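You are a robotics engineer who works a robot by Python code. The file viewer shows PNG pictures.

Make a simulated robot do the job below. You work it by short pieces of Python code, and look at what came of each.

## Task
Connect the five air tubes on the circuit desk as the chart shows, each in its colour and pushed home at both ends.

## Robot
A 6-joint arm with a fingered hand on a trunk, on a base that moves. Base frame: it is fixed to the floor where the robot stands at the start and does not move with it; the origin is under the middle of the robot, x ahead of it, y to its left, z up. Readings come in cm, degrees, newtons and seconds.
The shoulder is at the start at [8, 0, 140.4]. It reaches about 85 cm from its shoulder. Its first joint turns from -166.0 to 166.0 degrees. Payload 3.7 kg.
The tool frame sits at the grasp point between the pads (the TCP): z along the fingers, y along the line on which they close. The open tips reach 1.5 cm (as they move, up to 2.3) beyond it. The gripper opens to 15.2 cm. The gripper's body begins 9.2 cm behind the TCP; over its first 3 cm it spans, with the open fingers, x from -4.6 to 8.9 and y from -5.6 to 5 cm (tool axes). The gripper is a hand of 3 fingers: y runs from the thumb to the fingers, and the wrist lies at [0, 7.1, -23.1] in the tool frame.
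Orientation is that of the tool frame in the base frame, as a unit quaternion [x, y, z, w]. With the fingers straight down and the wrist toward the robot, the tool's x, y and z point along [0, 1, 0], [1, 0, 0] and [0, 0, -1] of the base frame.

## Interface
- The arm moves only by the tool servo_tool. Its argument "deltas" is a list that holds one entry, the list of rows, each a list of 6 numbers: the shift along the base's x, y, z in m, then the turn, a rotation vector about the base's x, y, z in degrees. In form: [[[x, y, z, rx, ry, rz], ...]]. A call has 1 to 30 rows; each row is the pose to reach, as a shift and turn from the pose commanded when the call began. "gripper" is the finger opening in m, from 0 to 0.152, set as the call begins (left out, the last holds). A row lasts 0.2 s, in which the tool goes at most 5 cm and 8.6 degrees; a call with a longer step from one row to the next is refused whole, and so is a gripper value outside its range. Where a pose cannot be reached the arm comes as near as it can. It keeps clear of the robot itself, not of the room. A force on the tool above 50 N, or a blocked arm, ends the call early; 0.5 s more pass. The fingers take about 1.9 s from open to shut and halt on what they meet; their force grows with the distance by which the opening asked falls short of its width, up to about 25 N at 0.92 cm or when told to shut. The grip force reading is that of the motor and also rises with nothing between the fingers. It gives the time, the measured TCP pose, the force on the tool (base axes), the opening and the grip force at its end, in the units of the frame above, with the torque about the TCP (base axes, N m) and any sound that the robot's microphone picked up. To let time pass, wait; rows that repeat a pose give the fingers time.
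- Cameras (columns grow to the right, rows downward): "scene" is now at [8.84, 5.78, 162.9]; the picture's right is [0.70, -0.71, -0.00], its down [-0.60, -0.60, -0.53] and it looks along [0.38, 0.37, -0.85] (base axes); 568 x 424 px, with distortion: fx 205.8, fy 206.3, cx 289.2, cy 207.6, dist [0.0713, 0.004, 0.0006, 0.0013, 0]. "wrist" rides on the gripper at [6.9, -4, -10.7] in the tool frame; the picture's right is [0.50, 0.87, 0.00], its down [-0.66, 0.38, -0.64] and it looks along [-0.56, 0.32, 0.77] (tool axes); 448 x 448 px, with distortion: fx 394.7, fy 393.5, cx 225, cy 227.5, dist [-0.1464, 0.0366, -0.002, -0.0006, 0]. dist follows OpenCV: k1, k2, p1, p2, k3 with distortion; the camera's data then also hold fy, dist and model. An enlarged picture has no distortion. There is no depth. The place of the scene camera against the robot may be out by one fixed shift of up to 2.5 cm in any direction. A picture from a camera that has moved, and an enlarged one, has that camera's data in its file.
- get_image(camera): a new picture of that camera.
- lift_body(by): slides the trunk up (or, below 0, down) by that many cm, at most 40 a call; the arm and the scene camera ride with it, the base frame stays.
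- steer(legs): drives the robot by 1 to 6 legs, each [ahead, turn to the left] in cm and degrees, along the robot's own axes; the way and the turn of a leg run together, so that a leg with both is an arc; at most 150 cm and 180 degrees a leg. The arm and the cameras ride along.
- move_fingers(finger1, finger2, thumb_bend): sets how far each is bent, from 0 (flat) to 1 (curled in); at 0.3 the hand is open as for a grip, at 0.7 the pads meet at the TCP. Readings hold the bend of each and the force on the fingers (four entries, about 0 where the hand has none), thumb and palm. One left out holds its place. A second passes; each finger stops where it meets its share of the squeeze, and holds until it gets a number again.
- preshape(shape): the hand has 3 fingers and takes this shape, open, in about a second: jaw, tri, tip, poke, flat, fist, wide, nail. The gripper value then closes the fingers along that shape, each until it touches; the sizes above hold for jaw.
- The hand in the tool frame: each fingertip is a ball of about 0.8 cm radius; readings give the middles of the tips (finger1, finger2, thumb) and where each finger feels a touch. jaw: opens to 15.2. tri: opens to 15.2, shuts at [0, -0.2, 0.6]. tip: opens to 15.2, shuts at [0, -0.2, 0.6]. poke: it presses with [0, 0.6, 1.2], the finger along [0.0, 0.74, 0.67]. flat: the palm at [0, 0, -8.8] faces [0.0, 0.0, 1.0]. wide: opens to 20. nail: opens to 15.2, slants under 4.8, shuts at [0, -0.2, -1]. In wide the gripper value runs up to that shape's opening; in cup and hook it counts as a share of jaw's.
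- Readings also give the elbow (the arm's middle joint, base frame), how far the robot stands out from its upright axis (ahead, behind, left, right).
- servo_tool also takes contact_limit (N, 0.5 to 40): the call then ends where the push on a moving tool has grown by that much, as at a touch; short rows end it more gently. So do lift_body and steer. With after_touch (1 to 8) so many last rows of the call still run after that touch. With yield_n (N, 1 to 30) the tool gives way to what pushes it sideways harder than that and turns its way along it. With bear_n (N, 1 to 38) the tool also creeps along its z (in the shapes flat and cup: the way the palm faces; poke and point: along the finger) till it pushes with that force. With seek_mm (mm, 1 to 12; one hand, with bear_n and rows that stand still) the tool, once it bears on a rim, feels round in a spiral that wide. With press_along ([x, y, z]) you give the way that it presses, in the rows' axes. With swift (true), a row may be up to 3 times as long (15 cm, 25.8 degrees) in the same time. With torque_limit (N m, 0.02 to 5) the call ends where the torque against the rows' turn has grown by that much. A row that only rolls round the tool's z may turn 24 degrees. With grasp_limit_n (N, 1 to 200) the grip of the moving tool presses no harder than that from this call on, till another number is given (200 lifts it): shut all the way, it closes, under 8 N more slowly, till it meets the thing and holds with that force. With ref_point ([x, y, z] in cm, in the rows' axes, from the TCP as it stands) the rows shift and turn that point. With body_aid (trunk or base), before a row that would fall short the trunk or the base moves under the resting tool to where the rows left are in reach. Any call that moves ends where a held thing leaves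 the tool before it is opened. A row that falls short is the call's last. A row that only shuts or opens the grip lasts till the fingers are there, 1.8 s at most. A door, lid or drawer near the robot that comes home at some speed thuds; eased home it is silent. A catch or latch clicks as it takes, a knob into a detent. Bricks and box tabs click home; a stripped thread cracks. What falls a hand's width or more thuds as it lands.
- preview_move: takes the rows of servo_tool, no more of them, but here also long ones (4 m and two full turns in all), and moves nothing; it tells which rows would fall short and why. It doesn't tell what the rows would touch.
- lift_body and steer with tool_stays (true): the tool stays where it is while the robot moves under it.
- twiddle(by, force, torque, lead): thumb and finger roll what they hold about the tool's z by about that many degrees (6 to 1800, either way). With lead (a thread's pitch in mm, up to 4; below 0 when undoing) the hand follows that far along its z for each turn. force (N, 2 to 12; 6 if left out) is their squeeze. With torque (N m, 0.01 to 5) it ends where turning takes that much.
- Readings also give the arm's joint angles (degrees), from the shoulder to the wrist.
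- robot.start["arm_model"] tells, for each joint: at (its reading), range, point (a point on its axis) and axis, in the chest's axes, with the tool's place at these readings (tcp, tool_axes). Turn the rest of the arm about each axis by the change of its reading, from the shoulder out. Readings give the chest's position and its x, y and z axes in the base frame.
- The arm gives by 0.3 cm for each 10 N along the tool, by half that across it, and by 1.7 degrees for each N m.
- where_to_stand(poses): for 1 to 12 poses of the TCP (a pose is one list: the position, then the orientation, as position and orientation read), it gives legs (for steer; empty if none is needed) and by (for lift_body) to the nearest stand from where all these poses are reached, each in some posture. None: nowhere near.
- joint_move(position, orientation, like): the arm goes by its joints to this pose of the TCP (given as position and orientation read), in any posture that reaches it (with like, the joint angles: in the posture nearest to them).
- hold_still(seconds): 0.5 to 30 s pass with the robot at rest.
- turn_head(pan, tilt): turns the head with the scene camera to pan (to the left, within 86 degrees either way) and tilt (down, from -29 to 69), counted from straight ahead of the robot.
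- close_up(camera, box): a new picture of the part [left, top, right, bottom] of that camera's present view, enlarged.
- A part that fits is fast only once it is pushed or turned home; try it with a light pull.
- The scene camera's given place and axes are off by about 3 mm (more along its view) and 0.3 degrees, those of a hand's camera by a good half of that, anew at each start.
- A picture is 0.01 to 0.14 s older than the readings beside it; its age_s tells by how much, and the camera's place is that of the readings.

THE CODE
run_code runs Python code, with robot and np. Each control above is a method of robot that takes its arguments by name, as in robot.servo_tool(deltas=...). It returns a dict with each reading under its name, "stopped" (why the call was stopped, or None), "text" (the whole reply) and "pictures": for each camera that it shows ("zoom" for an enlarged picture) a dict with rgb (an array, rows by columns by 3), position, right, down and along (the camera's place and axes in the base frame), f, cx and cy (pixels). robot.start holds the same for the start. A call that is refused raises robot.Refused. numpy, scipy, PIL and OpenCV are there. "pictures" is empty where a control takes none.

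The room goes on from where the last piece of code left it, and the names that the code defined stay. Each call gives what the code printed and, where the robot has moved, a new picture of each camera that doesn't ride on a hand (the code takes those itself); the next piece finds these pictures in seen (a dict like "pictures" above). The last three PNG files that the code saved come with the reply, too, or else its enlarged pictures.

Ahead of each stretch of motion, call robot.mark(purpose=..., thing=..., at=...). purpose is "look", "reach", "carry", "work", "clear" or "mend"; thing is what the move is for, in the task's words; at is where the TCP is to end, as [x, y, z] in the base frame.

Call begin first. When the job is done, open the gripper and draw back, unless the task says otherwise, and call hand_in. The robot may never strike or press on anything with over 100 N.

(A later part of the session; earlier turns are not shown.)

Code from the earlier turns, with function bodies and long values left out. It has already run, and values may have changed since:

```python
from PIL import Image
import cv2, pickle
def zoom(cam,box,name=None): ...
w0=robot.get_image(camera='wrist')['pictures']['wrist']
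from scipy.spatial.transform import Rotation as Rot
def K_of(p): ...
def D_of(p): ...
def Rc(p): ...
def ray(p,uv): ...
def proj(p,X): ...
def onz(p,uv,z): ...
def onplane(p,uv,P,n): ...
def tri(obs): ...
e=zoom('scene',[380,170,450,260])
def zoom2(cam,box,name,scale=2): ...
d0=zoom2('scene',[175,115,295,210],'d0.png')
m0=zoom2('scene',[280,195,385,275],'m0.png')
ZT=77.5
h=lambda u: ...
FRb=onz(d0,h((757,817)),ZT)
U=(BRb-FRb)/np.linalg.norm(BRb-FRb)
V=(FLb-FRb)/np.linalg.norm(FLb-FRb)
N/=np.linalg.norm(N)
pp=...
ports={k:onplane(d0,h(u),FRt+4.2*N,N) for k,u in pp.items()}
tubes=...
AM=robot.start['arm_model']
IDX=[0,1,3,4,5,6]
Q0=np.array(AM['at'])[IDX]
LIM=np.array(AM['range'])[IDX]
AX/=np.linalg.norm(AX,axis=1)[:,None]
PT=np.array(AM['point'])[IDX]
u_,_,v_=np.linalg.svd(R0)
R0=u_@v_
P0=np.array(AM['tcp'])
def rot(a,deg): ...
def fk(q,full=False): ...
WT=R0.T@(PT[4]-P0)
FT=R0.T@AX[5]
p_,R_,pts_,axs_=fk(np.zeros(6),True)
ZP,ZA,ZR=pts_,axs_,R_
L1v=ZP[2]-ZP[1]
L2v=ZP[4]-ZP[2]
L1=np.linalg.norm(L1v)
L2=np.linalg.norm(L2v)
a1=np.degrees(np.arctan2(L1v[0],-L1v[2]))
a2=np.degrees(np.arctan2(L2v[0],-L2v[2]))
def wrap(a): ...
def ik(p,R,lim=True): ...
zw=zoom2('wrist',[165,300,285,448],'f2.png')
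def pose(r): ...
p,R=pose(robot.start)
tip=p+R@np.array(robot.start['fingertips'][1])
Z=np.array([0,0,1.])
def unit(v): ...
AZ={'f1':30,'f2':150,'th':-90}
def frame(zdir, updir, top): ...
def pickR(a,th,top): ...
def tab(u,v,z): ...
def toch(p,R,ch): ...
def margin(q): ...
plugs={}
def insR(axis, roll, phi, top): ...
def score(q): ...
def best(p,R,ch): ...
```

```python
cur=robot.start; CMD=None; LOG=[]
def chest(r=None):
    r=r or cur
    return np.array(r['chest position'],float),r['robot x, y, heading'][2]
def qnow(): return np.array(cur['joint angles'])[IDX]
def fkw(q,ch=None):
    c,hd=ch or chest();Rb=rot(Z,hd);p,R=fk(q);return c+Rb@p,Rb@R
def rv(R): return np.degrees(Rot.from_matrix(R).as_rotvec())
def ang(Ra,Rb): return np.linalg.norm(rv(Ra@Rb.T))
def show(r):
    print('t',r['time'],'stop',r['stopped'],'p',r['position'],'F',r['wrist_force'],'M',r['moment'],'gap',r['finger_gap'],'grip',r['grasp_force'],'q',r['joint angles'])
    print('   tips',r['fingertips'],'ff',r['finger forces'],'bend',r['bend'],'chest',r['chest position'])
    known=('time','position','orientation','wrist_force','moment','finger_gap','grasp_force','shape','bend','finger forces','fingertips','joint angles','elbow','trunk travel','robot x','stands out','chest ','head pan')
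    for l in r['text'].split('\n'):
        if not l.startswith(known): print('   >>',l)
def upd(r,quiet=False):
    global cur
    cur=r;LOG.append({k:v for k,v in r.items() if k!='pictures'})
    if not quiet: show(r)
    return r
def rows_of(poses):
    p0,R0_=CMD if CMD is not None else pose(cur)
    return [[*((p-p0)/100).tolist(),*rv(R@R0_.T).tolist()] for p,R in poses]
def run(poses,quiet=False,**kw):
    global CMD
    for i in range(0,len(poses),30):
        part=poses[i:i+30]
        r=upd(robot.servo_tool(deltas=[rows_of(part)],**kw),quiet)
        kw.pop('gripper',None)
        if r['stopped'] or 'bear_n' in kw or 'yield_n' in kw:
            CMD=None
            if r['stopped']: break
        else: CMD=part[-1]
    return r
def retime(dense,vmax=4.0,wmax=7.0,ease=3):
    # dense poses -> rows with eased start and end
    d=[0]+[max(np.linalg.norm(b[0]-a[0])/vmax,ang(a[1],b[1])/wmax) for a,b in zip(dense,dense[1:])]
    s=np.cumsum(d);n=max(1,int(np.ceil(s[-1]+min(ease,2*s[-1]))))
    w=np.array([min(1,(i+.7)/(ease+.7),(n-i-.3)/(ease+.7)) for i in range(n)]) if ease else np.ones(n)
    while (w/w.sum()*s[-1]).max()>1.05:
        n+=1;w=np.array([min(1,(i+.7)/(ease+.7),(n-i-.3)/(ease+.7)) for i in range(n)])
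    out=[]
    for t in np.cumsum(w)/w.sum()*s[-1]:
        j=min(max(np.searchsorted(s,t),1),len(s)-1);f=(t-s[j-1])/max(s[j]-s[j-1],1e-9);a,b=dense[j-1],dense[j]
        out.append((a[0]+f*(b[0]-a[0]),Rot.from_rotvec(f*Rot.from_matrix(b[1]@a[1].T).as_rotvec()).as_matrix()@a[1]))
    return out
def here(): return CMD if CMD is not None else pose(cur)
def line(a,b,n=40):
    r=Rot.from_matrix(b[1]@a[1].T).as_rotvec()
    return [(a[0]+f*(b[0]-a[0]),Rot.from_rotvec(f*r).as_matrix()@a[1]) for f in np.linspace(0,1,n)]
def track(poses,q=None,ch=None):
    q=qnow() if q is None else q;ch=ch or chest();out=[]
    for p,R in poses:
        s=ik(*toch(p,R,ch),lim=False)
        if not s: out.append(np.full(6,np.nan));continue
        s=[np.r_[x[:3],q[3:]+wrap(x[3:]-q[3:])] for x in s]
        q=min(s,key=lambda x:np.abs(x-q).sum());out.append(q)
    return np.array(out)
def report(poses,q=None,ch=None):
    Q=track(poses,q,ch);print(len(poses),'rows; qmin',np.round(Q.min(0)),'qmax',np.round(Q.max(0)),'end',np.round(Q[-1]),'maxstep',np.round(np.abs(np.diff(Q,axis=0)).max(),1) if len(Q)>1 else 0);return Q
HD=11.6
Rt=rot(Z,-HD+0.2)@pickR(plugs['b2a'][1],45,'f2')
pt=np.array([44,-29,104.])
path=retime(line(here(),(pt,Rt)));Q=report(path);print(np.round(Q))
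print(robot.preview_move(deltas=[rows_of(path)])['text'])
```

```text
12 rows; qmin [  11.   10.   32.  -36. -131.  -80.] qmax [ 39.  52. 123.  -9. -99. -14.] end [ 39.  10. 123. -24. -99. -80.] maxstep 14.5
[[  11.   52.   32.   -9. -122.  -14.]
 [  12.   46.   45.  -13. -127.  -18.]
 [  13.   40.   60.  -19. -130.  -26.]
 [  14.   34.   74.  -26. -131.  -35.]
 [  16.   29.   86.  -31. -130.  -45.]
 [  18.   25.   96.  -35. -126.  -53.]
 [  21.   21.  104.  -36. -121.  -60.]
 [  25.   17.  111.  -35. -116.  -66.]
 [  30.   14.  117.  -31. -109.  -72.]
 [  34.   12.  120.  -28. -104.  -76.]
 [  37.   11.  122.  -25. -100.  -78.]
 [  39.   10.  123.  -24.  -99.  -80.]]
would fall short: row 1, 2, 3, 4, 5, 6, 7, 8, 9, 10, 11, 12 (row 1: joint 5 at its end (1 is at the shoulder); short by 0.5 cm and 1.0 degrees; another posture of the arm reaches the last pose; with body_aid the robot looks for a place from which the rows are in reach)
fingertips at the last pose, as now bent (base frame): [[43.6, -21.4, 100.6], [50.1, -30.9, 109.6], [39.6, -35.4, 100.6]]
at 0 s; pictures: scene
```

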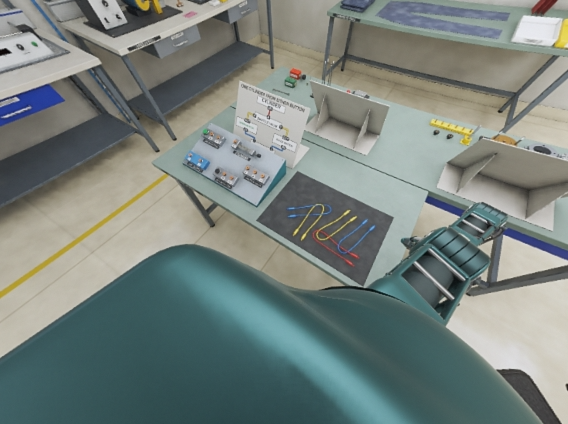

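```python
def jpath(qs,n=60,ch=None):
    qs=np.array(qs,float)
    if len(qs)==2: return [fkw(qs[0]+f*(qs[1]-qs[0]),ch) for f in np.linspace(0,1,n)]
    from scipy.interpolate import PchipInterpolator
    t=np.r_[0,np.cumsum(np.linalg.norm(np.diff(qs,axis=0),axis=1))];f=PchipInterpolator(t,qs)
    return [fkw(f(x),ch) for x in np.linspace(0,t[-1],n)]
def fixends(dense,a,b):
    # blend out the small model error at both ends
    n=len(dense);da=a[0]-dense[0][0];db=b[0]-dense[-1][0]
    ra=Rot.from_matrix(a[1]@dense[0][1].T).as_rotvec();rb=Rot.from_matrix(b[1]@dense[-1][1].T).as_rotvec()
    return [(p+da*(1-f)+db*f,Rot.from_rotvec(ra*(1-f)+rb*f).as_matrix()@R) for (p,R),f in zip(dense,np.linspace(0,1,n))]
def qfor(p,R,ch=None):
    s,q=best(p,R,ch or chest());return q
pt=np.array([46,-32,101.])
qt=qfor(pt,Rt);print(qt)
path=retime(fixends(jpath([qnow(),qt]),here(),(pt,Rt)));Q=report(path);print(np.array([p for p,R in path]))
print(robot.preview_move(deltas=[rows_of(path)])['text'])
```

```text
[ 40.459  12.759 111.569 -22.191 -90.427 -77.503]
14 rows; qmin [  12.   13.   21.  -22. -116.  -78.] qmax [ 40.  56. 112.  -8. -90. -13.] end [ 40.  13. 112. -22. -90. -78.] maxstep 8.9
[[ 55.402 -10.889  92.055]
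 [ 56.084 -11.882  91.661]
 [ 57.007 -13.526  91.197]
 [ 57.903 -15.885  90.896]
 [ 58.325 -18.313  90.973]
 [ 58.223 -20.747  91.423]
 [ 57.581 -23.113  92.218]
 [ 56.397 -25.339  93.332]
 [ 54.702 -27.356  94.727]
 [ 52.549 -29.11   96.362]
 [ 49.999 -30.556  98.204]
 [ 47.933 -31.404  99.657]
 [ 46.568 -31.843 100.606]
 [ 46.    -32.    101.   ]]
every row is in reach
fingertips at the last pose, as now bent (base frame): [[45.6, -24.4, 97.6], [52.1, -33.9, 106.6], [41.6, -38.4, 97.6]]
at 0 s; pictures: scene
```

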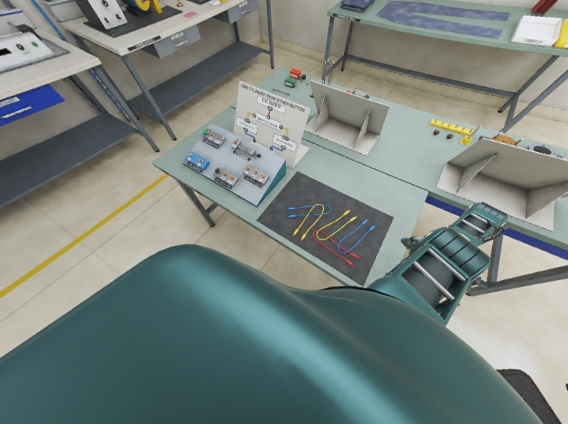

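```python
robot.mark(purpose='reach',thing='blue air tube',at=pt.tolist())
r=run(path,gripper=0.033)
print(r['stands out'],r['pictures'].keys())
w1=robot.get_image(camera='wrist')['pictures']['wrist'];Image.fromarray(w1['rgb']).resize((896,896),Image.LANCZOS).save('w1.png')
```

```text
t 3.2 stop None p [45.9, -31.97, 101.04] F [0.2, -0.5, 1.3] M [0.0, -0.02, 0.02] gap 3.29 grip 0.0 q [40.2, 12.9, 0.0, 111.5, -22.2, -90.5, -77.6]
   tips [[2.14, 1.2, 0.61], [-2.11, 1.18, 0.54], [-0.03, -2.33, 0.55]] ff [0.1, 0.0, 0.0, 0.0, 0.0, 0.1] bend [0.61, 0.61, 0.61] chest [0.03, -0.04, 140.45]
   >> joints allow a turn about the tool's z of: [40.0, -80.0]
[49.6, 26.8, 30.4, 37.1] dict_keys([])
at 3 s; pictures: scene, w1.png
```

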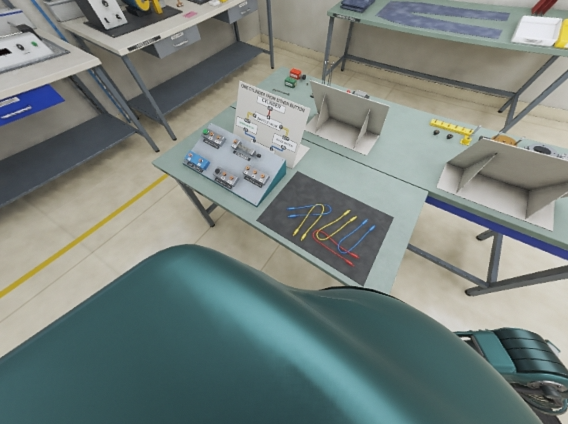

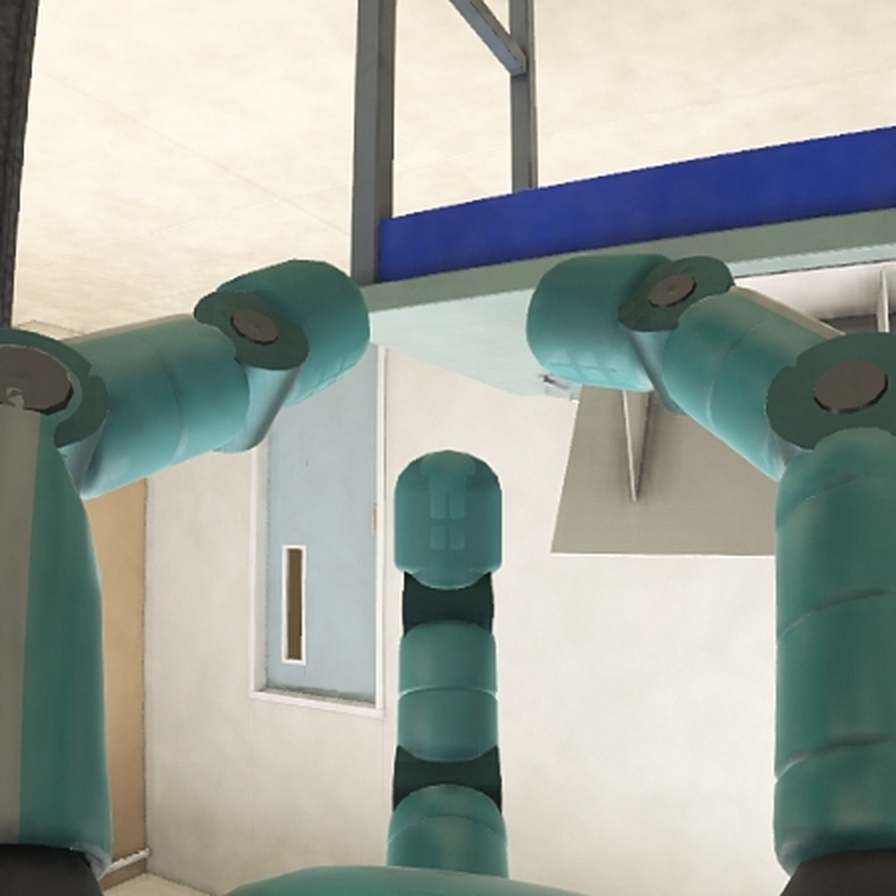

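```python
def camtool(p_img,r):
    p,R=pose(r);q=dict(p_img);q['position']=R.T@(p_img['position']-p)
    for k in('right','down','along'): q[k]=R.T@p_img[k]
    return q
wt=camtool(w1,cur);print(wt['position'],wt['right'],wt['down'],wt['along'])
for nm,az,sg,pts in (('th',-90,1,[(254,325),(30,378)]),('f1',30,-1,[(672,289),(850,386)])):
    er=np.array([np.cos(np.radians(az)),np.sin(np.radians(az)),0]);et=np.cross(Z,er)*sg
    for u in pts:
        X=onplane(wt,h(u),et*1.1,et);print(nm,'r',X@er,'z',X[2])
print(proj(wt,cur['fingertips'])*2)
for u0,v0 in [(-36,-3),(-33,-3),(-30,-3),(-33,-7),(-30,-7)]:
  for hz in (120,125,130,135):
    ch=(tab(u0,v0,hz),11.6)
    a_=[max((round(best(P,pickR(a,45,top),ch)[0]),top) for top in ('f1','th')) for k,(P,a) in plugs.items()]
    b_=[int(sum(best(P+2*N,insR(-N,r,20,'f1'),ch)[0]>5 for r in range(0,360,15))) for k,P in ports.items() if k[1:]!='B']
    print(u0,v0,hz,' '.join(f'{s}{t}' for s,t in a_),b_)
```

```text
[  6.803  -3.931 -10.658] [ 0.499  0.867 -0.002] [-0.664  0.381 -0.643] [-0.557  0.322  0.766]
th r 3.533580889570775 z -1.9287709122880603
th r 5.4089343366925595 z -4.462136454357884
f1 r 4.016586162812249 z -1.4170385647125148
f1 r 5.200572150877411 z -4.480706529120597
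[[577.797 321.77 ]
 [448.09  489.473]
 [325.917 330.071]]
-36 -3 120 -99th -99th 2f1 1f1 22th 19th 28th 27th 41th 50th [11, 11, 11, 11, 10, 8, 8, 8, 7, 8]
-36 -3 125 2f1 -99th 9f1 8f1 23f1 26f1 23th -99th 47f1 48th [9, 11, 13, 11, 11, 8, 9, 9, 10, 8]
-36 -3 130 -99th -99th 17f1 15f1 19th 17th -99th -99th 48f1 48f1 [9, 10, 13, 11, 13, 11, 11, 11, 10, 10]
-36 -3 135 -99th -99th 26f1 21f1 3th -99th -99th -99th 37f1 36f1 [7, 10, 14, 10, 13, 12, 11, 12, 12, 12]
-33 -3 120 -99th -99th -99th -99th 25th 22th 32th 34th 39th 47th [11, 11, 10, 13, 9, 8, 6, 8, 5, 6]
-33 -3 125 -99th -99th 7f1 4f1 22th 21f1 31th 14th 44f1 45th [11, 12, 11, 12, 11, 8, 9, 8, 9, 8]
-33 -3 130 8f1 4f1 14f1 11f1 28f1 25f1 -2th -99th 51f1 50f1 [10, 12, 13, 12, 12, 10, 10, 10, 10, 10]
-33 -3 135 -99th -99th 22f1 19f1 20th 14th -99th -99th 40f1 39f1 [8, 11, 14, 10, 14, 12, 11, 11, 12, 11]
-30 -3 120 -99th -99th -99th -99th 29th 26th 35th 39th 36th 45th [12, 11, 9, 12, 9, 6, 3, 5, 4, 3]
-30 -3 125 -99th -99th 4f1 1f1 25th 23th 34th 24th 42f1 43f1 [12, 13, 10, 13, 10, 8, 9, 8, 9, 9]
-30 -3 130 -99th -99th 11f1 8f1 25th 26f1 17th -99th 52f1 52f1 [12, 13, 12, 12, 12, 10, 10, 10, 9, 10]
-30 -3 135 -99th 13f1 18f1 16f1 28th 24th -99th -99th 43f1 41f1 [10, 12, 14, 11, 14, 11, 10, 10, 12, 10]
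-33 -7 120 -99th -99th -99th -99th 22th 20th 30th 34th 44th 52th [10, 12, 10, 12, 11, 9, 7, 9, 7, 5]
-33 -7 125 -99th -99th 4f1 7f1 18th 19f1 28th 32th 43f1 51th [9, 11, 12, 10, 13, 10, 8, 10, 8, 10]
-33 -7 130 1f1 -99th 12f1 14f1 26f1 28f1 27th 7th 52f1 51f1 [8, 10, 14, 10, 13, 11, 10, 10, 10, 10]
-33 -7 135 -99th 2f1 21f1 22f1 25f1 21f1 -99th -99th 41f1 40f1 [6, 9, 13, 8, 12, 11, 11, 13, 11, 12]
-30 -7 120 -99th -99th -99th -99th 26th 24th 34th 37th 41th 50th [9, 12, 10, 12, 10, 7, 6, 7, 5, 4]
-30 -7 125 -99th -99th 3f1 4f1 22th 19th 31th 36th 41f1 47th [10, 12, 11, 11, 11, 9, 8, 9, 8, 9]
-30 -7 130 -99th -99th 11f1 11f1 22f1 24f1 32th 20th 51f1 52f1 [9, 12, 12, 10, 13, 11, 10, 10, 10, 10]
-30 -7 135 10f1 7f1 20f1 19f1 32f1 31f1 -4th -99th 44f1 43th [8, 10, 14, 9, 13, 11, 12, 11, 10, 12]
at 3 s; pictures: none, as the robot has not moved
```

```python
tg=tab(-31,-4,0);x,y,hd=cur['robot x, y, heading']
dv=tg[:2]-[x,y];b=np.degrees(np.arctan2(dv[1],dv[0]));legs=[[0,b-hd],[float(np.linalg.norm(dv)),0],[0,HD-b]];print(tg,legs)
robot.mark(purpose='reach',thing='air tubes and circuit desk',at=(tg+rot(Z,HD)@np.array([46,-32,101])).tolist())
r=upd(robot.steer(legs=legs));CMD=None;print(r['robot x, y, heading'],r['stands out'])
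r=upd(robot.turn_head(pan=0,tilt=58),True)
```

```text
[ 6.285 44.624  0.   ] [[0, np.float64(81.58677682377211)], [45.116781361190874, 0], [0, np.float64(-70.18677682377212)]]
t 12.5 stop None p [58.48, 21.86, 100.93] F [-0.2, -0.1, -0.3] M [0.01, 0.02, -0.01] gap 3.29 grip 0.1 q [40.3, 12.9, 0.0, 111.4, -22.2, -90.4, -77.4]
   tips [[2.14, 1.2, 0.61], [-2.11, 1.18, 0.54], [-0.03, -2.33, 0.55]] ff [0.0, 0.1, 0.0, 0.0, 0.0, 0.0] bend [0.61, 0.61, 0.61] chest [7.32, 44.43, 140.49]
[7.35, 44.65, 10.8] [49.6, 26.8, 30.4, 37.1]
at 14 s; pictures: scene
```

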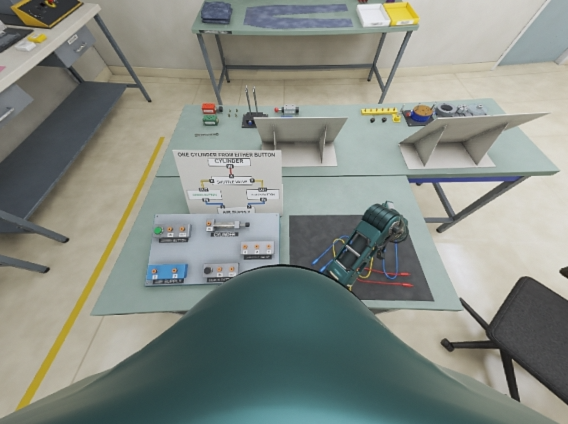

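```python
s1=seen['scene'];print({k:v for k,v in s1.items() if k!='rgb'});print(cur['chest axes'],cur['robot x, y, heading'])
d1=zoom2('scene',[140,195,290,295],'d1.png')
ch1=zoom2('scene',[170,145,290,225],'ch1.png')
m1=zoom2('scene',[305,195,440,305],'m1.png')
w2=robot.get_image(camera='wrist')['pictures']['wrist'];r_w2=cur
```

```text
{'position': array([ 18.26,  46.66, 162.9 ]), 'right': array([ 0.191, -0.982, -0.   ]), 'down': array([-0.832, -0.162, -0.53 ]), 'along': array([ 0.52 ,  0.101, -0.848]), 'f': 205.8, 'cx': 289.2, 'cy': 207.6, 'fy': 206.3, 'dist': array([0.071, 0.004, 0.001, 0.001, 0.   ]), 'model': 'radial', 'age_s': 0.032}
[[0.9816, 0.1909, 0.0], [-0.1909, 0.9816, 0.0001], [0.0, -0.0001, 1.0]] [7.35, 44.65, 10.9]
at 14 s; pictures: d1.png, ch1.png, m1.png
```

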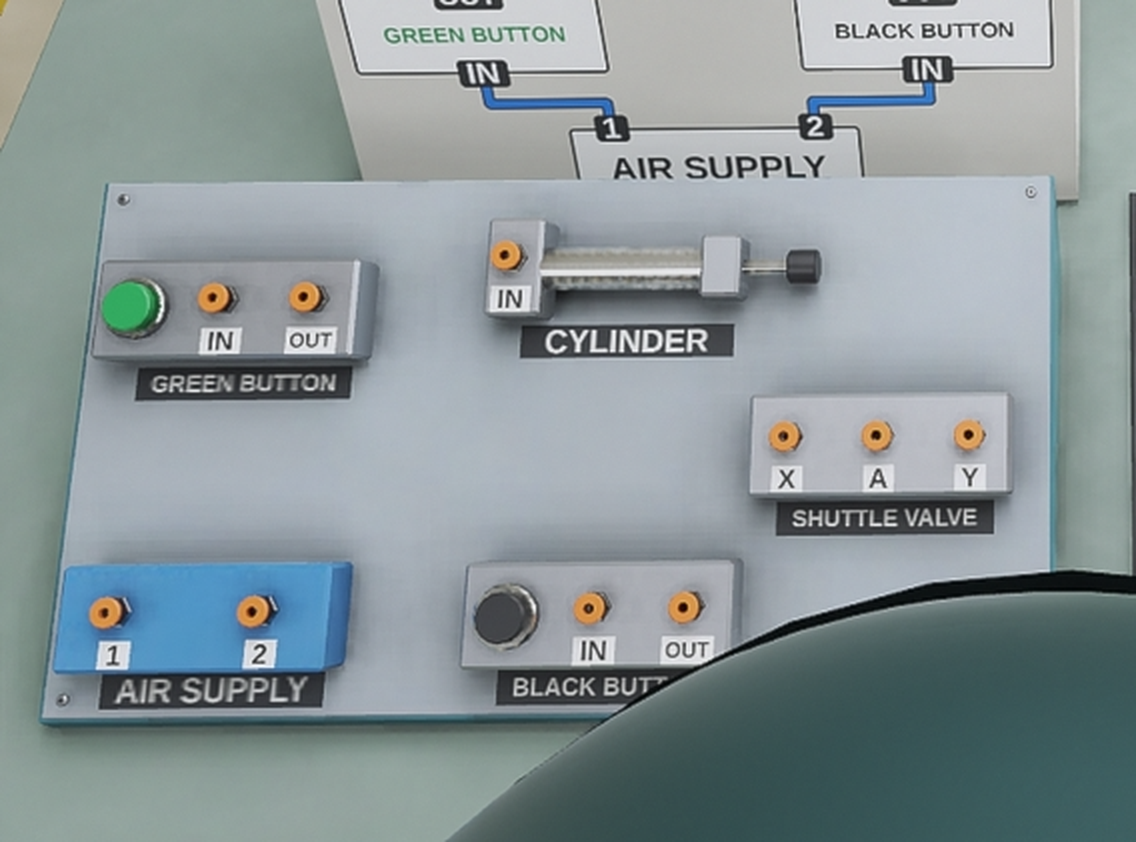

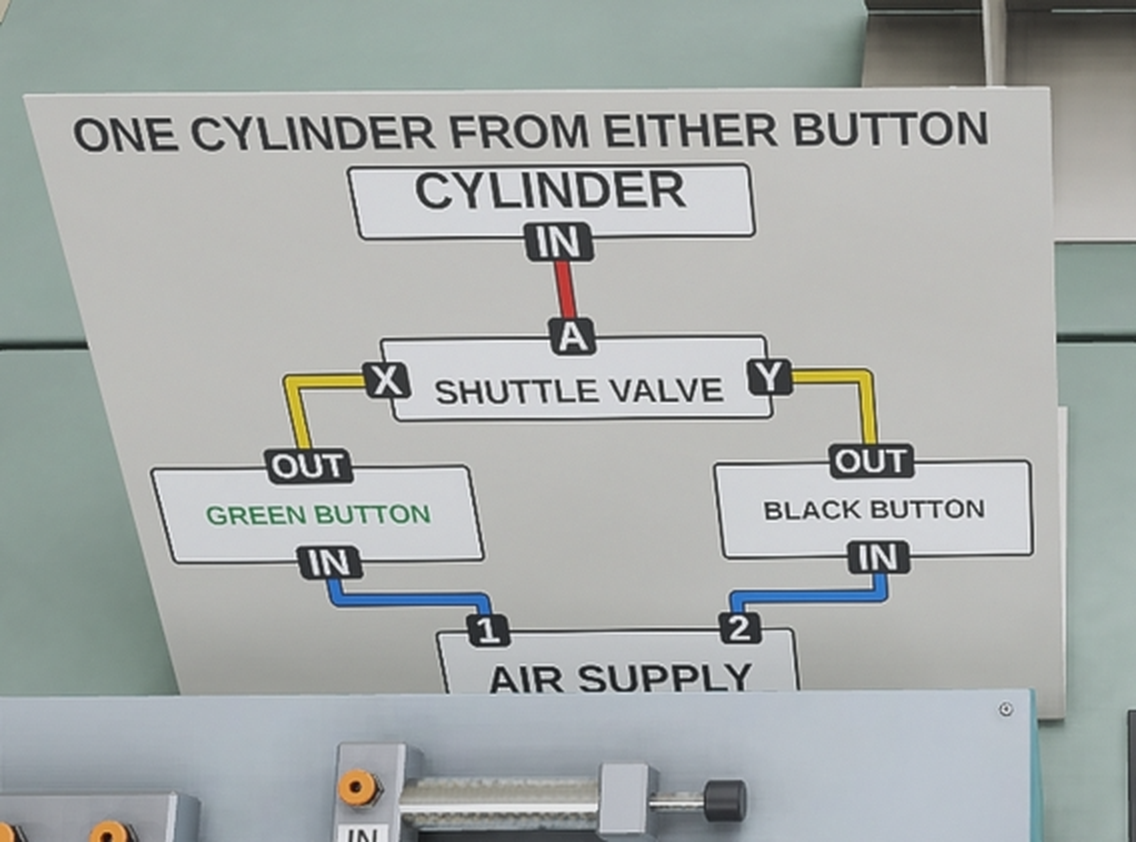

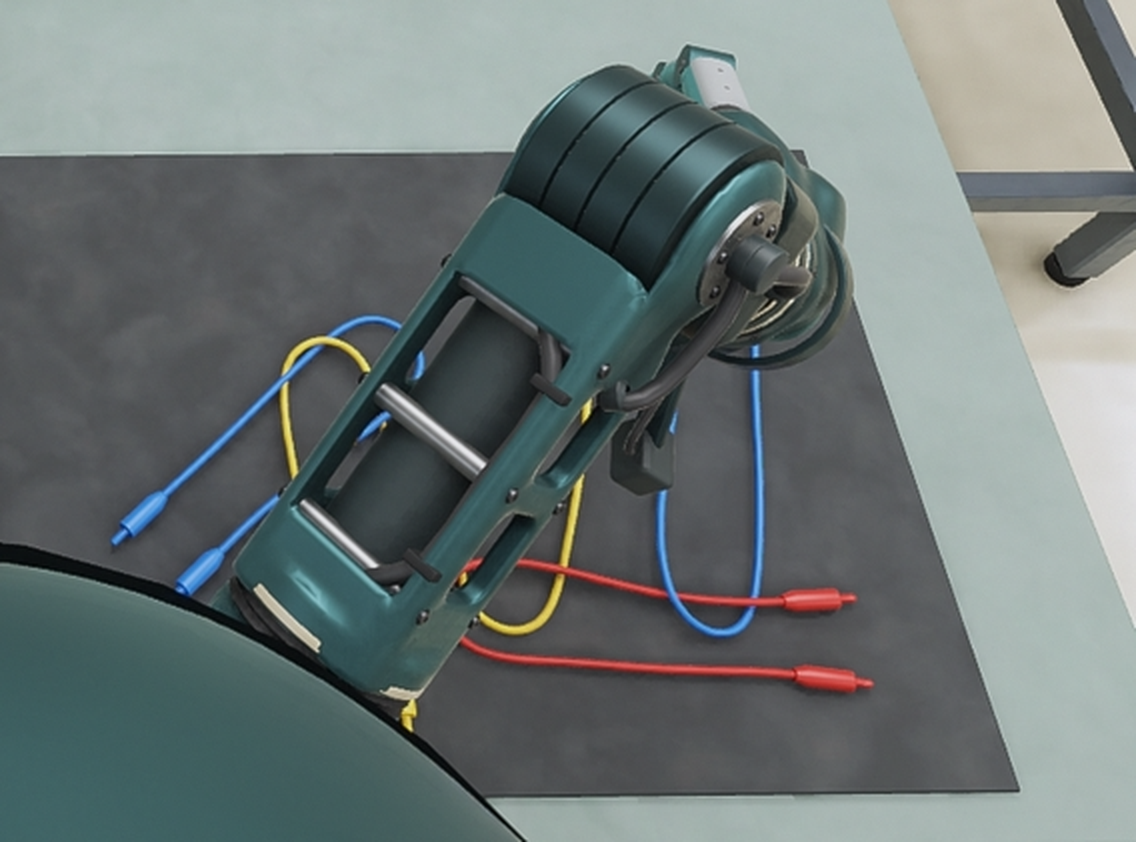

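```python
def hole(p,uv,rad=9):
    im=p['rgb'].astype(float);u,v=int(round(uv[0])),int(round(uv[1]))
    sub=im[v-rad:v+rad+1,u-rad:u+rad+1];org=((sub[...,0]-sub[...,2])>60).astype(np.uint8)
    pts=cv2.findNonZero(org);hull=cv2.convexHull(pts);m=np.zeros_like(org);cv2.fillConvexPoly(m,hull,1)
    m=cv2.erode(m,np.ones((3,3),np.uint8),iterations=max(1,rad//5))
    red=sub[...,0];w=np.clip(np.percentile(red[m>0],75)*.8-red,0,None)*m
    yy,xx=np.mgrid[:w.shape[0],:w.shape[1]]
    return np.array([u-rad+(w*xx).sum()/w.sum(),v-rad+(w*yy).sum()/w.sum()])
pp1=dict(gIN=(212,297),gOUT=(303,296),cIN=(504,255),s1=(104,612),s2=(252,611),bIN=(590,608),bOUT=(682,607),X=(783,436),A=(876,435),Y=(968,434))
PS={}
for k in pp1:
    a=hole(d0,h(pp[k]));b=hole(d1,h(pp1[k]));X,e_=tri([(d0,a),(d1,b)]);PS[k]=X;print(k,a*2+.5,b*2+.5,X,np.round(e_,2))
for nm,a,b in [('ra',(852,661),(857,597)),('rb',(796,746),(873,684)),('b1a',(88,150),(113,545))]:
    print(nm,tri([(m0,h(a)),(m1,h(b))]))
for nm,a,b in [('scrBL',(353,87),(123,199)),('scrBR',(988,392),(1031,191)),('scrFL',(121,417),(63,699))]:
    print(nm,tri([(d0,h(a)),(d1,h(b))]))
A_=np.array(list(PS.values()));c_=A_.mean(0);n_=np.linalg.svd(A_-c_)[2][2];n_*=np.sign(n_[2]);print(n_,np.degrees(np.arccos(n_[2])),(A_-c_)@n_)
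print(np.degrees(np.arctan2(*(PS['s1']-PS['bOUT'])[1::-1]))-90)
Image.fromarray(w2['rgb']).resize((896,896),Image.LANCZOS).save('w2.png')
```

```text
gIN [356.359 166.593] [212.096 297.052] [44.347 97.999 91.088] [0.02 0.02]
gOUT [412.95  194.645] [302.971 296.252] [45.259 93.624 91.063] [0.02 0.02]
cIN [560.695 229.976] [503.927 254.41 ] [49.103 84.467 91.655] [0.03 0.03]
s1 [167.894 352.279] [104.178 612.396] [29.865 98.618 85.924] [0.01 0.01]
s2 [253.743 400.035] [251.557 611.321] [31.261 91.755 85.937] [0.02 0.02]
bIN [462.685 517.362] [588.362 608.17 ] [34.476 76.126 85.849] [0.01 0.01]
bOUT [525.017 551.986] [682.735 607.008] [35.393 71.737 85.832] [0.01 0.01]
X [670.224 463.946] [783.217 435.689] [43.663 68.839 88.548] [0.02 0.02]
A [736.065 498.686] [875.619 434.69 ] [44.569 64.437 88.536] [0.01 0.01]
Y [803.9   534.573] [968.124 434.231] [45.463 60.018 88.519] [0.02 0.02]
ra (array([48.638,  4.969, 79.895]), [0.009559337636605271, 0.00955933763661778])
rb (array([44.406,  4.568, 79.764]), [0.021050686238340117, 0.021050686238324786])
b1a (array([44.095, 42.643, 79.897]), [0.08210213011620293, 0.08210213011621528])
scrBL (array([ 49.28 , 106.506,  89.494]), [0.0020737287300962113, 0.002073728730110021])
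scrBR (array([58.893, 59.912, 89.376]), [0.013869779778773128, 0.013869779778775813])
scrFL (array([ 26.314, 101.702,  81.027]), [0.01294613010990627, 0.0129461301099083])
[-0.334 -0.073  0.94 ] 20.01418538525778 [ 0.026  0.018 -0.044 -0.028  0.018  0.001 -0.002 -0.004  0.003  0.011]
11.62024107708919
at 14 s; pictures: w2.png
```

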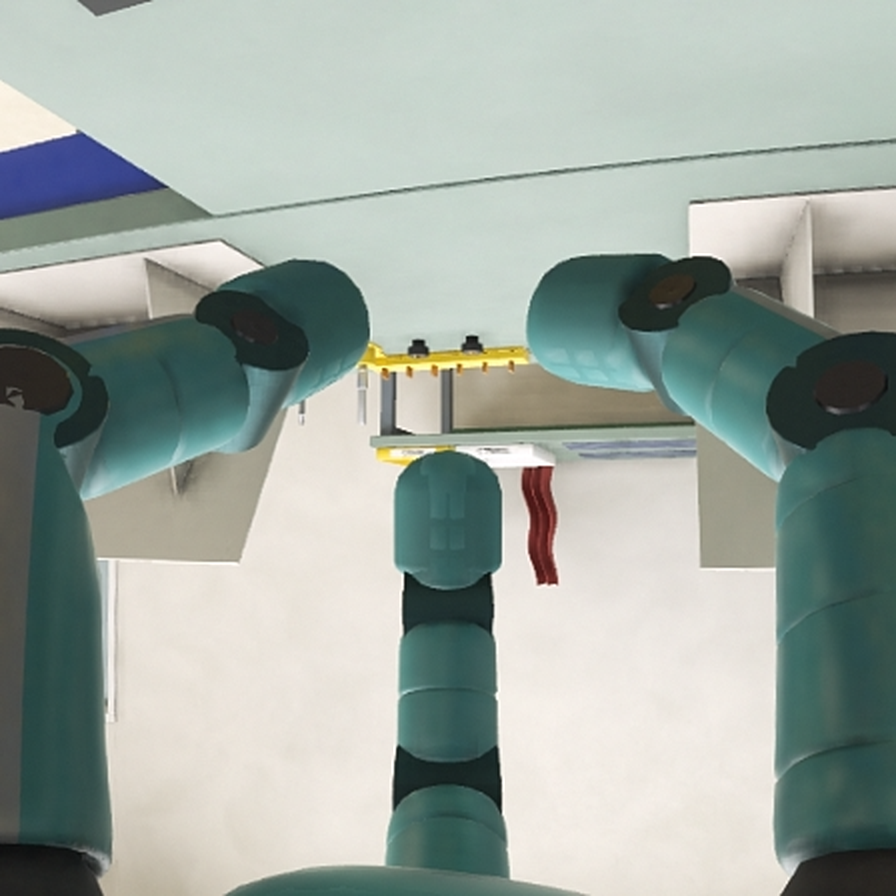

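```python
def crop(p,c,rad,name,sc=8,marks=()):
    x0,y0=int(c[0])-rad,int(c[1])-rad
    im=np.array(Image.fromarray(p['rgb']).crop((x0,y0,x0+2*rad,y0+2*rad)).resize((2*rad*sc,2*rad*sc),Image.BICUBIC))
    for m in marks:
        q=((m[0]-x0+.5)*sc-.5,(m[1]-y0+.5)*sc-.5);cv2.circle(im,(int(round(q[0])),int(round(q[1]))),int(m[2]*sc) if len(m)>2 else 3,(255,0,255),1)
    Image.fromarray(im).save(name);print(name,'origin',x0,y0,'scale',sc)
p,R=pose(robot.start);T1=p+R@np.array(robot.start['fingertips'][0])
crop(e,(250,335),40,'a.png',marks=[(*proj(e,T1)[0],0.8*e['f']/((T1-e['position'])@e['along']))])
crop(w2,(48,20),20,'b.png',16)
crop(m1,(401,75),20,'c.png',16)
```

```text
a.png origin 210 295 scale 8
b.png origin 28 0 scale 16
c.png origin 381 55 scale 16
at 14 s; pictures: a.png, b.png, c.png
```

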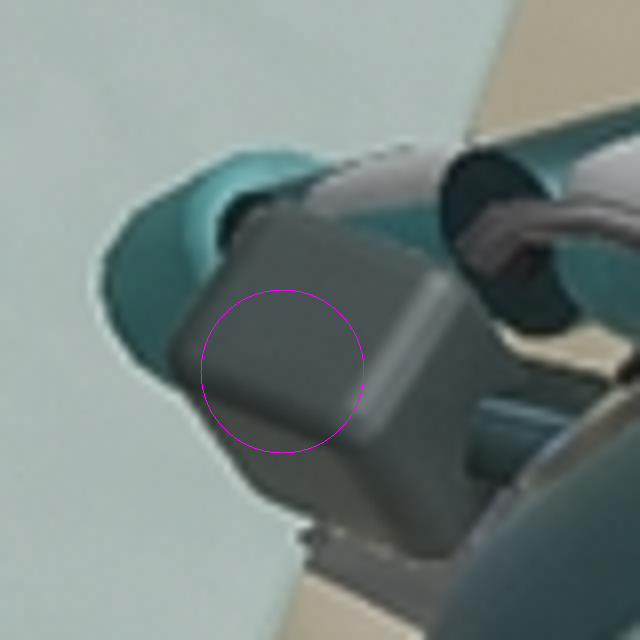

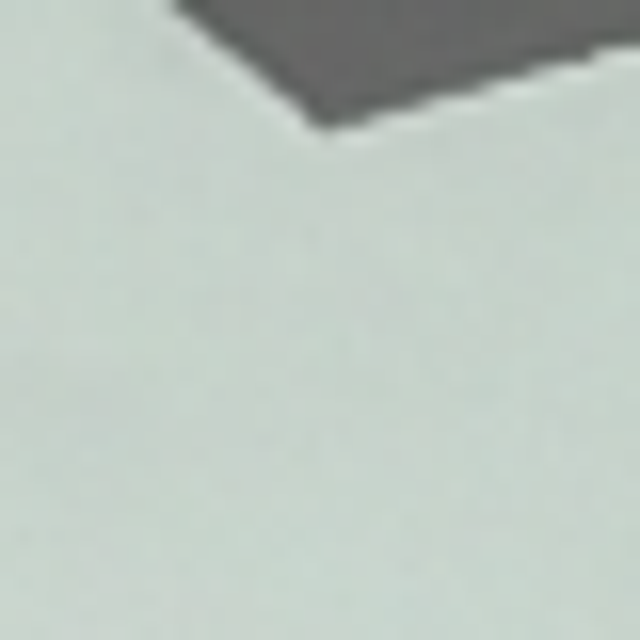

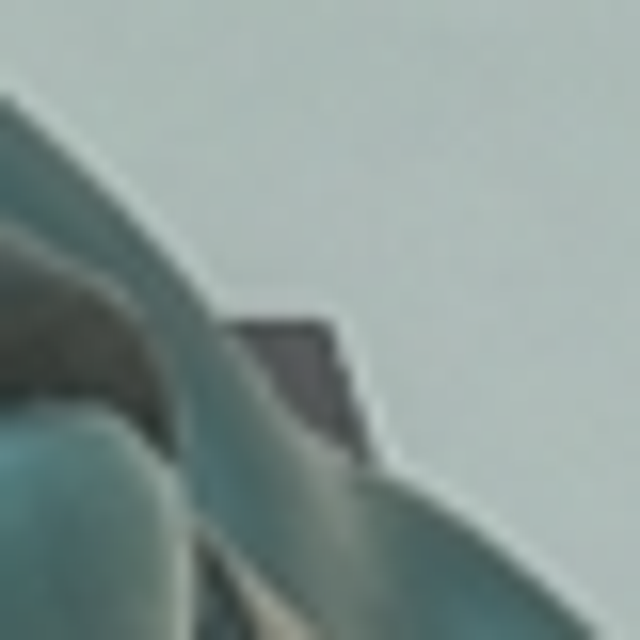

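```python
MC,er=tri([(e,(193,221.5)),(m1,(401.3,74.4))]);print('mat corner (scene)',MC,er)
A=[];b=[]
o,d=ray(w2,(47.6,7.6));M=np.eye(3)-np.outer(d,d);A.append(M);b.append(M@(o-MC))
o,d=ray(e,(235.1,331.4));M=np.eye(3)-np.outer(d,d);A.append(M*.7);b.append(M@(T1-o)*.7)
A=np.vstack(A);b=np.concatenate(b);SH=np.linalg.lstsq(A,b,rcond=None)[0];print('shift',SH,A@SH-b,np.linalg.svd(A)[1])
print('mat z',MC[2]+SH[2])
```

```text
mat corner (scene) [75.927  5.037 79.245] [0.029085337050097637, 0.02908533705009316]
shift [-0.513 -0.77   0.675] [-0.053 -0.045 -0.032  0.075  0.064  0.046] [1.221 1.191 0.266]
mat z 79.92001410512502
at 14 s; pictures: none, as the robot has not moved
```

```python
ZM=MC[2]+SH[2]
PORT={k:v+SH for k,v in PS.items()}
HD=11.62;U=rot(Z,HD)@np.array([1.,0,0]);V=np.cross(Z,U);N=rot(V,-20)@Z;S=np.cross(V,N);print(U,V,N,S)
TUB={k:np.array([onz(m0,h(u),79.85)+SH for u in t]) for k,t in tubes.items()}
for k,P in TUB.items():
    plugs[k+'a']=(P[1],unit(P[0]-P[2]));plugs[k+'b']=(P[-2],unit(P[-1]-P[-3]))
    print(k,plugs[k+'a'],plugs[k+'b'])
def chest(r=None):
    r=r or cur;ax=r['chest axes'][0]
    return np.array(r['chest position'],float),float(np.degrees(np.arctan2(ax[1],ax[0])))
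c0_,hd=chest()
def rq(q): return tuple(np.round(q).astype(int).tolist())
P,a=plugs['b2a']
for hz in (120,124,128,132):
    ch=(np.array([*c0_[:2],hz]),hd)
    print(hz,{top:[rq(q) for q in ik(*toch(P-1.6*a,pickR(a,45,top),ch))] for top in ('f1','th')})
ch=(np.array([*c0_[:2],128]),hd)
for k in ('s1','gIN'):
  for top in ('f1','th'):
    print(k,top,{r:[rq(q) for q in ik(*toch(PORT[k]+2*N,insR(-N,r,25,top),ch))] for r in range(-180,180,30)})
```

```text
[0.98  0.201 0.   ] [-0.201  0.98   0.   ] [-0.335 -0.069  0.94 ] [0.92  0.189 0.342]
b1 (array([44.454, 41.264, 80.525]), array([-0.787,  0.617,  0.   ])) (array([42.048, 38.008, 80.525]), array([-0.805,  0.593,  0.   ]))
y1 (array([37.271, 30.484, 80.525]), array([-0.981, -0.195,  0.   ])) (array([37.902, 26.537, 80.525]), array([-0.983, -0.185,  0.   ]))
y2 (array([63.383, 20.611, 80.525]), array([ 0.995, -0.102,  0.   ])) (array([62.47 , 16.482, 80.525]), array([ 0.98, -0.2 ,  0.  ]))
b2 (array([64.888, 11.938, 80.525]), array([ 0.997, -0.079,  0.   ])) (array([64.654,  7.932, 80.525]), array([ 0.997, -0.071, -0.   ]))
r (array([47.877,  5.219, 80.525]), array([ 0.235, -0.972,  0.   ])) (array([43.835,  4.877, 80.525]), array([ 0.078, -0.997,  0.   ]))
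120 {'f1': [(60, 42, 61, 41, -110, 14)], 'th': [(61, 21, 81, -109, 49, -68), (61, 21, 81, 71, -49, 112)]}
124 {'f1': [(60, 41, 53, 39, -103, 8)], 'th': [(61, 21, 73, -101, 46, -79), (61, 21, 73, 79, -46, 101)]}
128 {'f1': [(60, 43, 41, 38, -95, 1)], 'th': [(61, 22, 62, -92, 45, -93), (61, 22, 62, 88, -45, 87)]}
132 {'f1': [], 'th': [(61, 26, 48, -81, 46, -109), (61, 26, 48, 99, -46, 71)]}
s1 f1 {-180: [], -150: [(-86, 31, 69, -77, -98, -68)], -120: [(-82, 19, 91, -67, -74, -97)], -90: [(-73, 14, 103, -37, -56, -135)], -60: [], -30: [(-56, 28, 91, 30, -76, 149)], 0: [(-56, 42, 69, 40, -93, 125)], 30: [(-59, 61, 30, 36, -99, 98)], 60: [], 90: [], 120: [], 150: []}
s1 th {-180: [(-76, 38, 73, -5, -110, 74)], -150: [], -120: [], -90: [], -60: [], -30: [(-69, 40, 75, -35, -106, -93)], 0: [(-69, 43, 69, -33, -97, -120)], 30: [(-70, 46, 63, -28, -89, -146)], 60: [], 90: [(-74, 47, 58, -14, -85, 159)], 120: [(-75, 45, 61, -8, -90, 131)], 150: [(-76, 42, 67, -5, -100, 103)]}
gIN f1 {-180: [(-70, 48, 49, -73, -107, -52)], -150: [(-68, 32, 79, -72, -84, -83)], -120: [(-62, 24, 95, -52, -62, -115)], -90: [(-52, 23, 100, -12, -54, -159)], -60: [(-44, 31, 93, 23, -66, 163)], -30: [(-41, 43, 75, 40, -82, 136)], 0: [(-42, 61, 41, 42, -94, 109)], 30: [], 60: [], 90: [], 120: [], 150: []}
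gIN th {-180: [(-60, 45, 71, -5, -114, 57)], -150: [], -120: [], -90: [], -60: [(-54, 47, 72, -32, -109, -78)], -30: [(-54, 50, 65, -31, -99, -105)], 0: [(-54, 54, 58, -28, -89, -132)], 30: [(-56, 57, 52, -22, -82, -159)], 60: [], 90: [(-59, 56, 51, -8, -84, 145)], 120: [(-60, 52, 57, -4, -92, 116)], 150: [(-60, 49, 64, -2, -103, 88)]}
at 14 s; pictures: none, as the robot has not moved
```

```python
def etop(top): return np.array([np.cos(np.radians(AZ[top])),np.sin(np.radians(AZ[top])),0])
def Gt(top,rf=1.65): return -0.5*rf*etop(top)+np.array([0,0,0.58])
def grasp_pose(front,a,th,top,back=1.7,zc=None,n=Z):
    t=np.radians(th);a=unit(a);up=unit(n-np.dot(n,a)*a);R=frame(-up*np.cos(t)+a*np.sin(t),up,top)
    G=np.array(front)-back*a
    if zc is not None: G[2]=zc
    return G-R@Gt(top),R
def wshot(name=None,box=None):
    p=(robot.get_image(camera='wrist')['pictures']['wrist'] if box is None else robot.close_up(camera='wrist',box=box)['pictures']['zoom'])
    if name: Image.fromarray(p['rgb']).resize((896,896),Image.LANCZOS).save(name)
    return p
def goto(p,R,via=(),go=True,**kw):
    qs=[qnow()]+[qfor(*v) for v in via]+[qfor(p,R)]
    path=retime(fixends(jpath(qs),here(),(p,R)));report(path)
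    if go: return run(path,**kw)
    return path
P,a=plugs['b2a']
gp,gR=grasp_pose(P,a,52,'f1',zc=ZM+0.85)
dz=128-chest()[0][2]
pre=gp+np.array([0,0,4.5-dz])
path=goto(pre,gR,go=False);print(np.array([p for p,R in path])[:,2].min())
print(robot.preview_move(deltas=[rows_of(path)])['text'])
```

```text
21 rows; qmin [  40.   13.   60.  -22. -103.  -76.] qmax [ 62.  38. 111.  44. -91.   6.] end [  62.   38.   60.   44. -103.    6.] maxstep 4.9
98.59400940171523
every row is in reach
fingertips at the last pose, as now bent (base frame): [[65.2, 11.8, 100.3], [62.8, 9.9, 97.5], [63.1, 14.0, 97.5]]
at 14 s; pictures: scene
```

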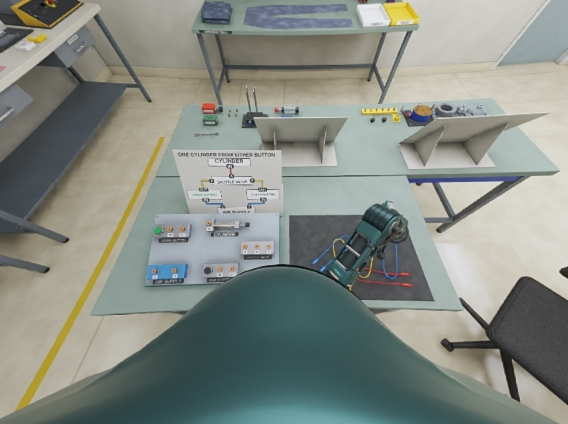

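```python
robot.mark(purpose='reach',thing='blue air tube, first plug',at=gp.tolist())
r=run(path)
wa=wshot('wa.png');r_wa=cur
print(proj(wa,[plugs['b2a'][0],plugs['b2b'][0],plugs['y2a'][0],plugs['y2b'][0]])*2)
```

```text
t 18.5 stop None p [63.28, 12.07, 98.8] F [-0.3, 0.3, 0.2] M [0.0, 0.01, 0.03] gap 3.29 grip 0.1 q [61.7, 38.0, 0.0, 59.9, 44.0, -102.8, 5.9]
   tips [[2.14, 1.2, 0.61], [-2.11, 1.18, 0.54], [-0.03, -2.33, 0.55]] ff [0.0, 0.0, 0.1, 0.0, 0.0, 0.0] bend [0.61, 0.61, 0.61] chest [7.31, 44.4, 140.49]
   >> joints allow a turn about the tool's z of: [150.0, -180.0]
[[ 123.053  351.198]
 [ 198.564  426.571]
 [-118.333  196.856]
 [ -28.909  313.12 ]]
at 18 s; pictures: scene, wa.png
```

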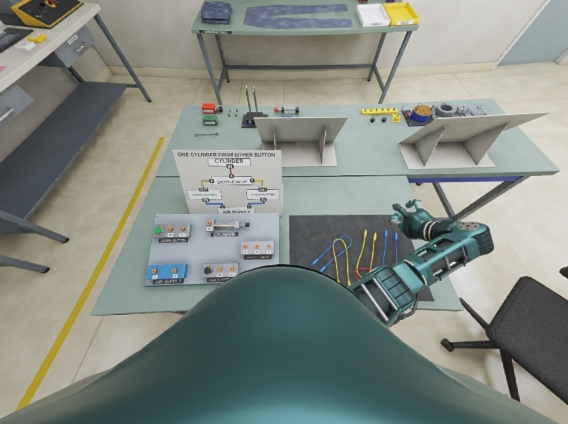

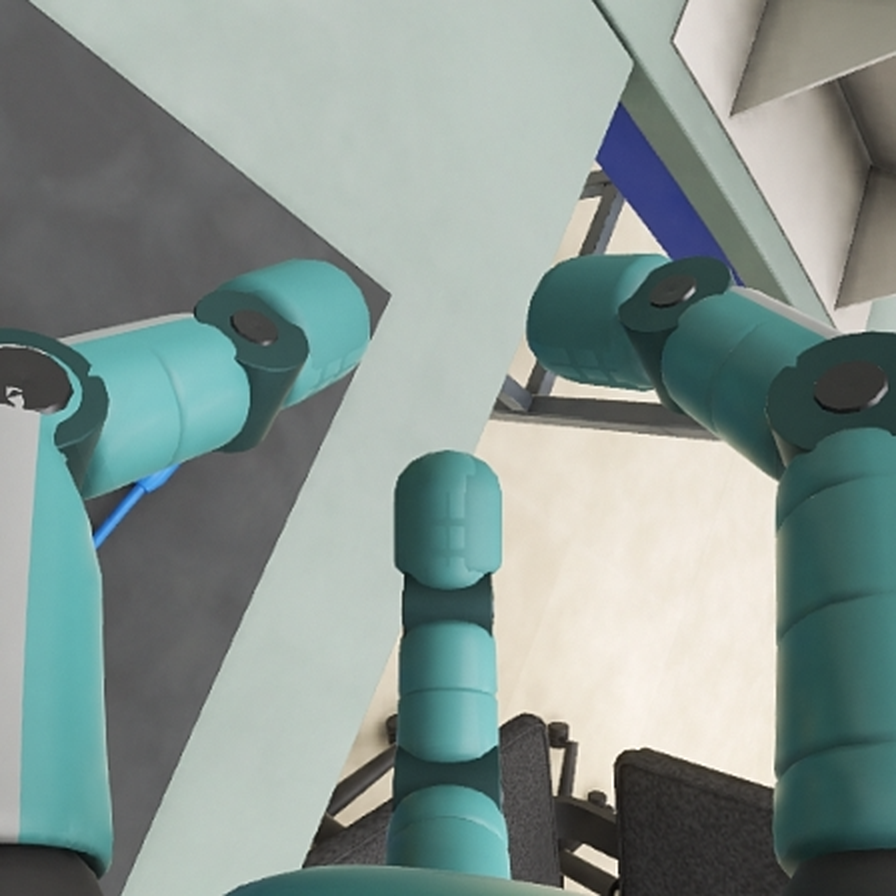

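```python
X,er=tri([(w2,(47.6,7.6)),(wa,h((391.5,293)))]);print('mat corner by wrist',X,er,'shift',X-MC)
def shifted(p):
    q=dict(p);q['position']=p['position']+SH;return q
def tipsw(r=None):
    r=r or cur;p,R=pose(r);return np.array([p+R@np.array(t) for t in r['fingertips']])
def mark_img(p,name,pts=(),circ=(),sc=2,lines=()):
    im=np.array(Image.fromarray(p['rgb']).resize((p['rgb'].shape[1]*sc,p['rgb'].shape[0]*sc),Image.LANCZOS))
    f=lambda X:tuple(int(round(x)) for x in (proj(p,X)[0]+.5)*sc-.5)
    for X in pts: cv2.drawMarker(im,f(X),(255,0,255),cv2.MARKER_CROSS,12,1)
    for X,rr in circ: cv2.circle(im,f(X),int(sc*rr*p['f']/((X-p['position'])@p['along'])),(255,0,255),1)
    for A,B in lines: cv2.line(im,f(A),f(B),(255,0,255),1)
    Image.fromarray(im).save(name)
zz=robot.close_up(camera='scene',box=[380,190,450,245])['pictures']['zoom']
mark_img(shifted(zz),'a.png',pts=[plugs['b2a'][0],plugs['b2b'][0]],circ=[(t,.8) for t in tipsw()])
```

```text
mat corner by wrist [75.281  4.425 80.093] [0.003348199432770578, 0.003348199432773839] shift [-0.646 -0.613  0.848]
at 18 s; pictures: a.png
```

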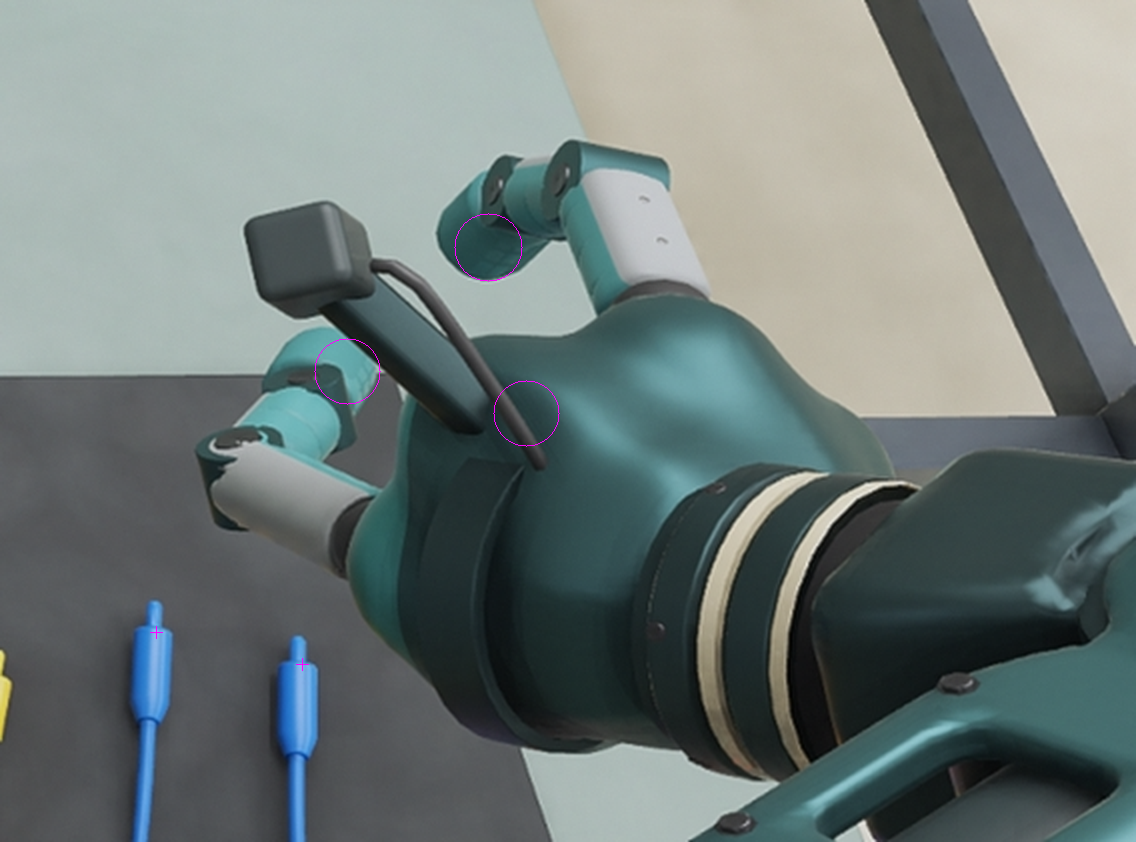

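```python
SH=X-MC;ZM=X[2]
PORT={k:v+SH for k,v in PS.items()}
TUB={k:np.array([onz(m0,h(u),79.85)+SH for u in t]) for k,t in tubes.items()}
for k,P in TUB.items():
    plugs[k+'a']=(P[1],unit(P[0]-P[2]));plugs[k+'b']=(P[-2],unit(P[-1]-P[-3]))
r=upd(robot.lift_body(by=dz));CMD=None
wb=wshot('wb.png');r_wb=cur
print(proj(wb,[plugs['b2a'][0],plugs['b2b'][0]])*2)
```

```text
t 20.5 stop None p [63.21, 11.92, 86.47] F [-0.1, -0.9, 0.2] M [-0.02, -0.02, 0.04] gap 3.29 grip 0.1 q [61.8, 38.2, 0.0, 59.7, 44.0, -102.7, 5.8]
   tips [[2.14, 1.2, 0.61], [-2.11, 1.18, 0.54], [-0.03, -2.33, 0.55]] ff [0.1, 0.1, 0.1, 0.0, 0.0, 0.0] bend [0.61, 0.61, 0.61] chest [7.21, 44.6, 128.03]
[[307.506 347.017]
 [402.347 459.859]]
at 21 s; pictures: scene, wb.png
```

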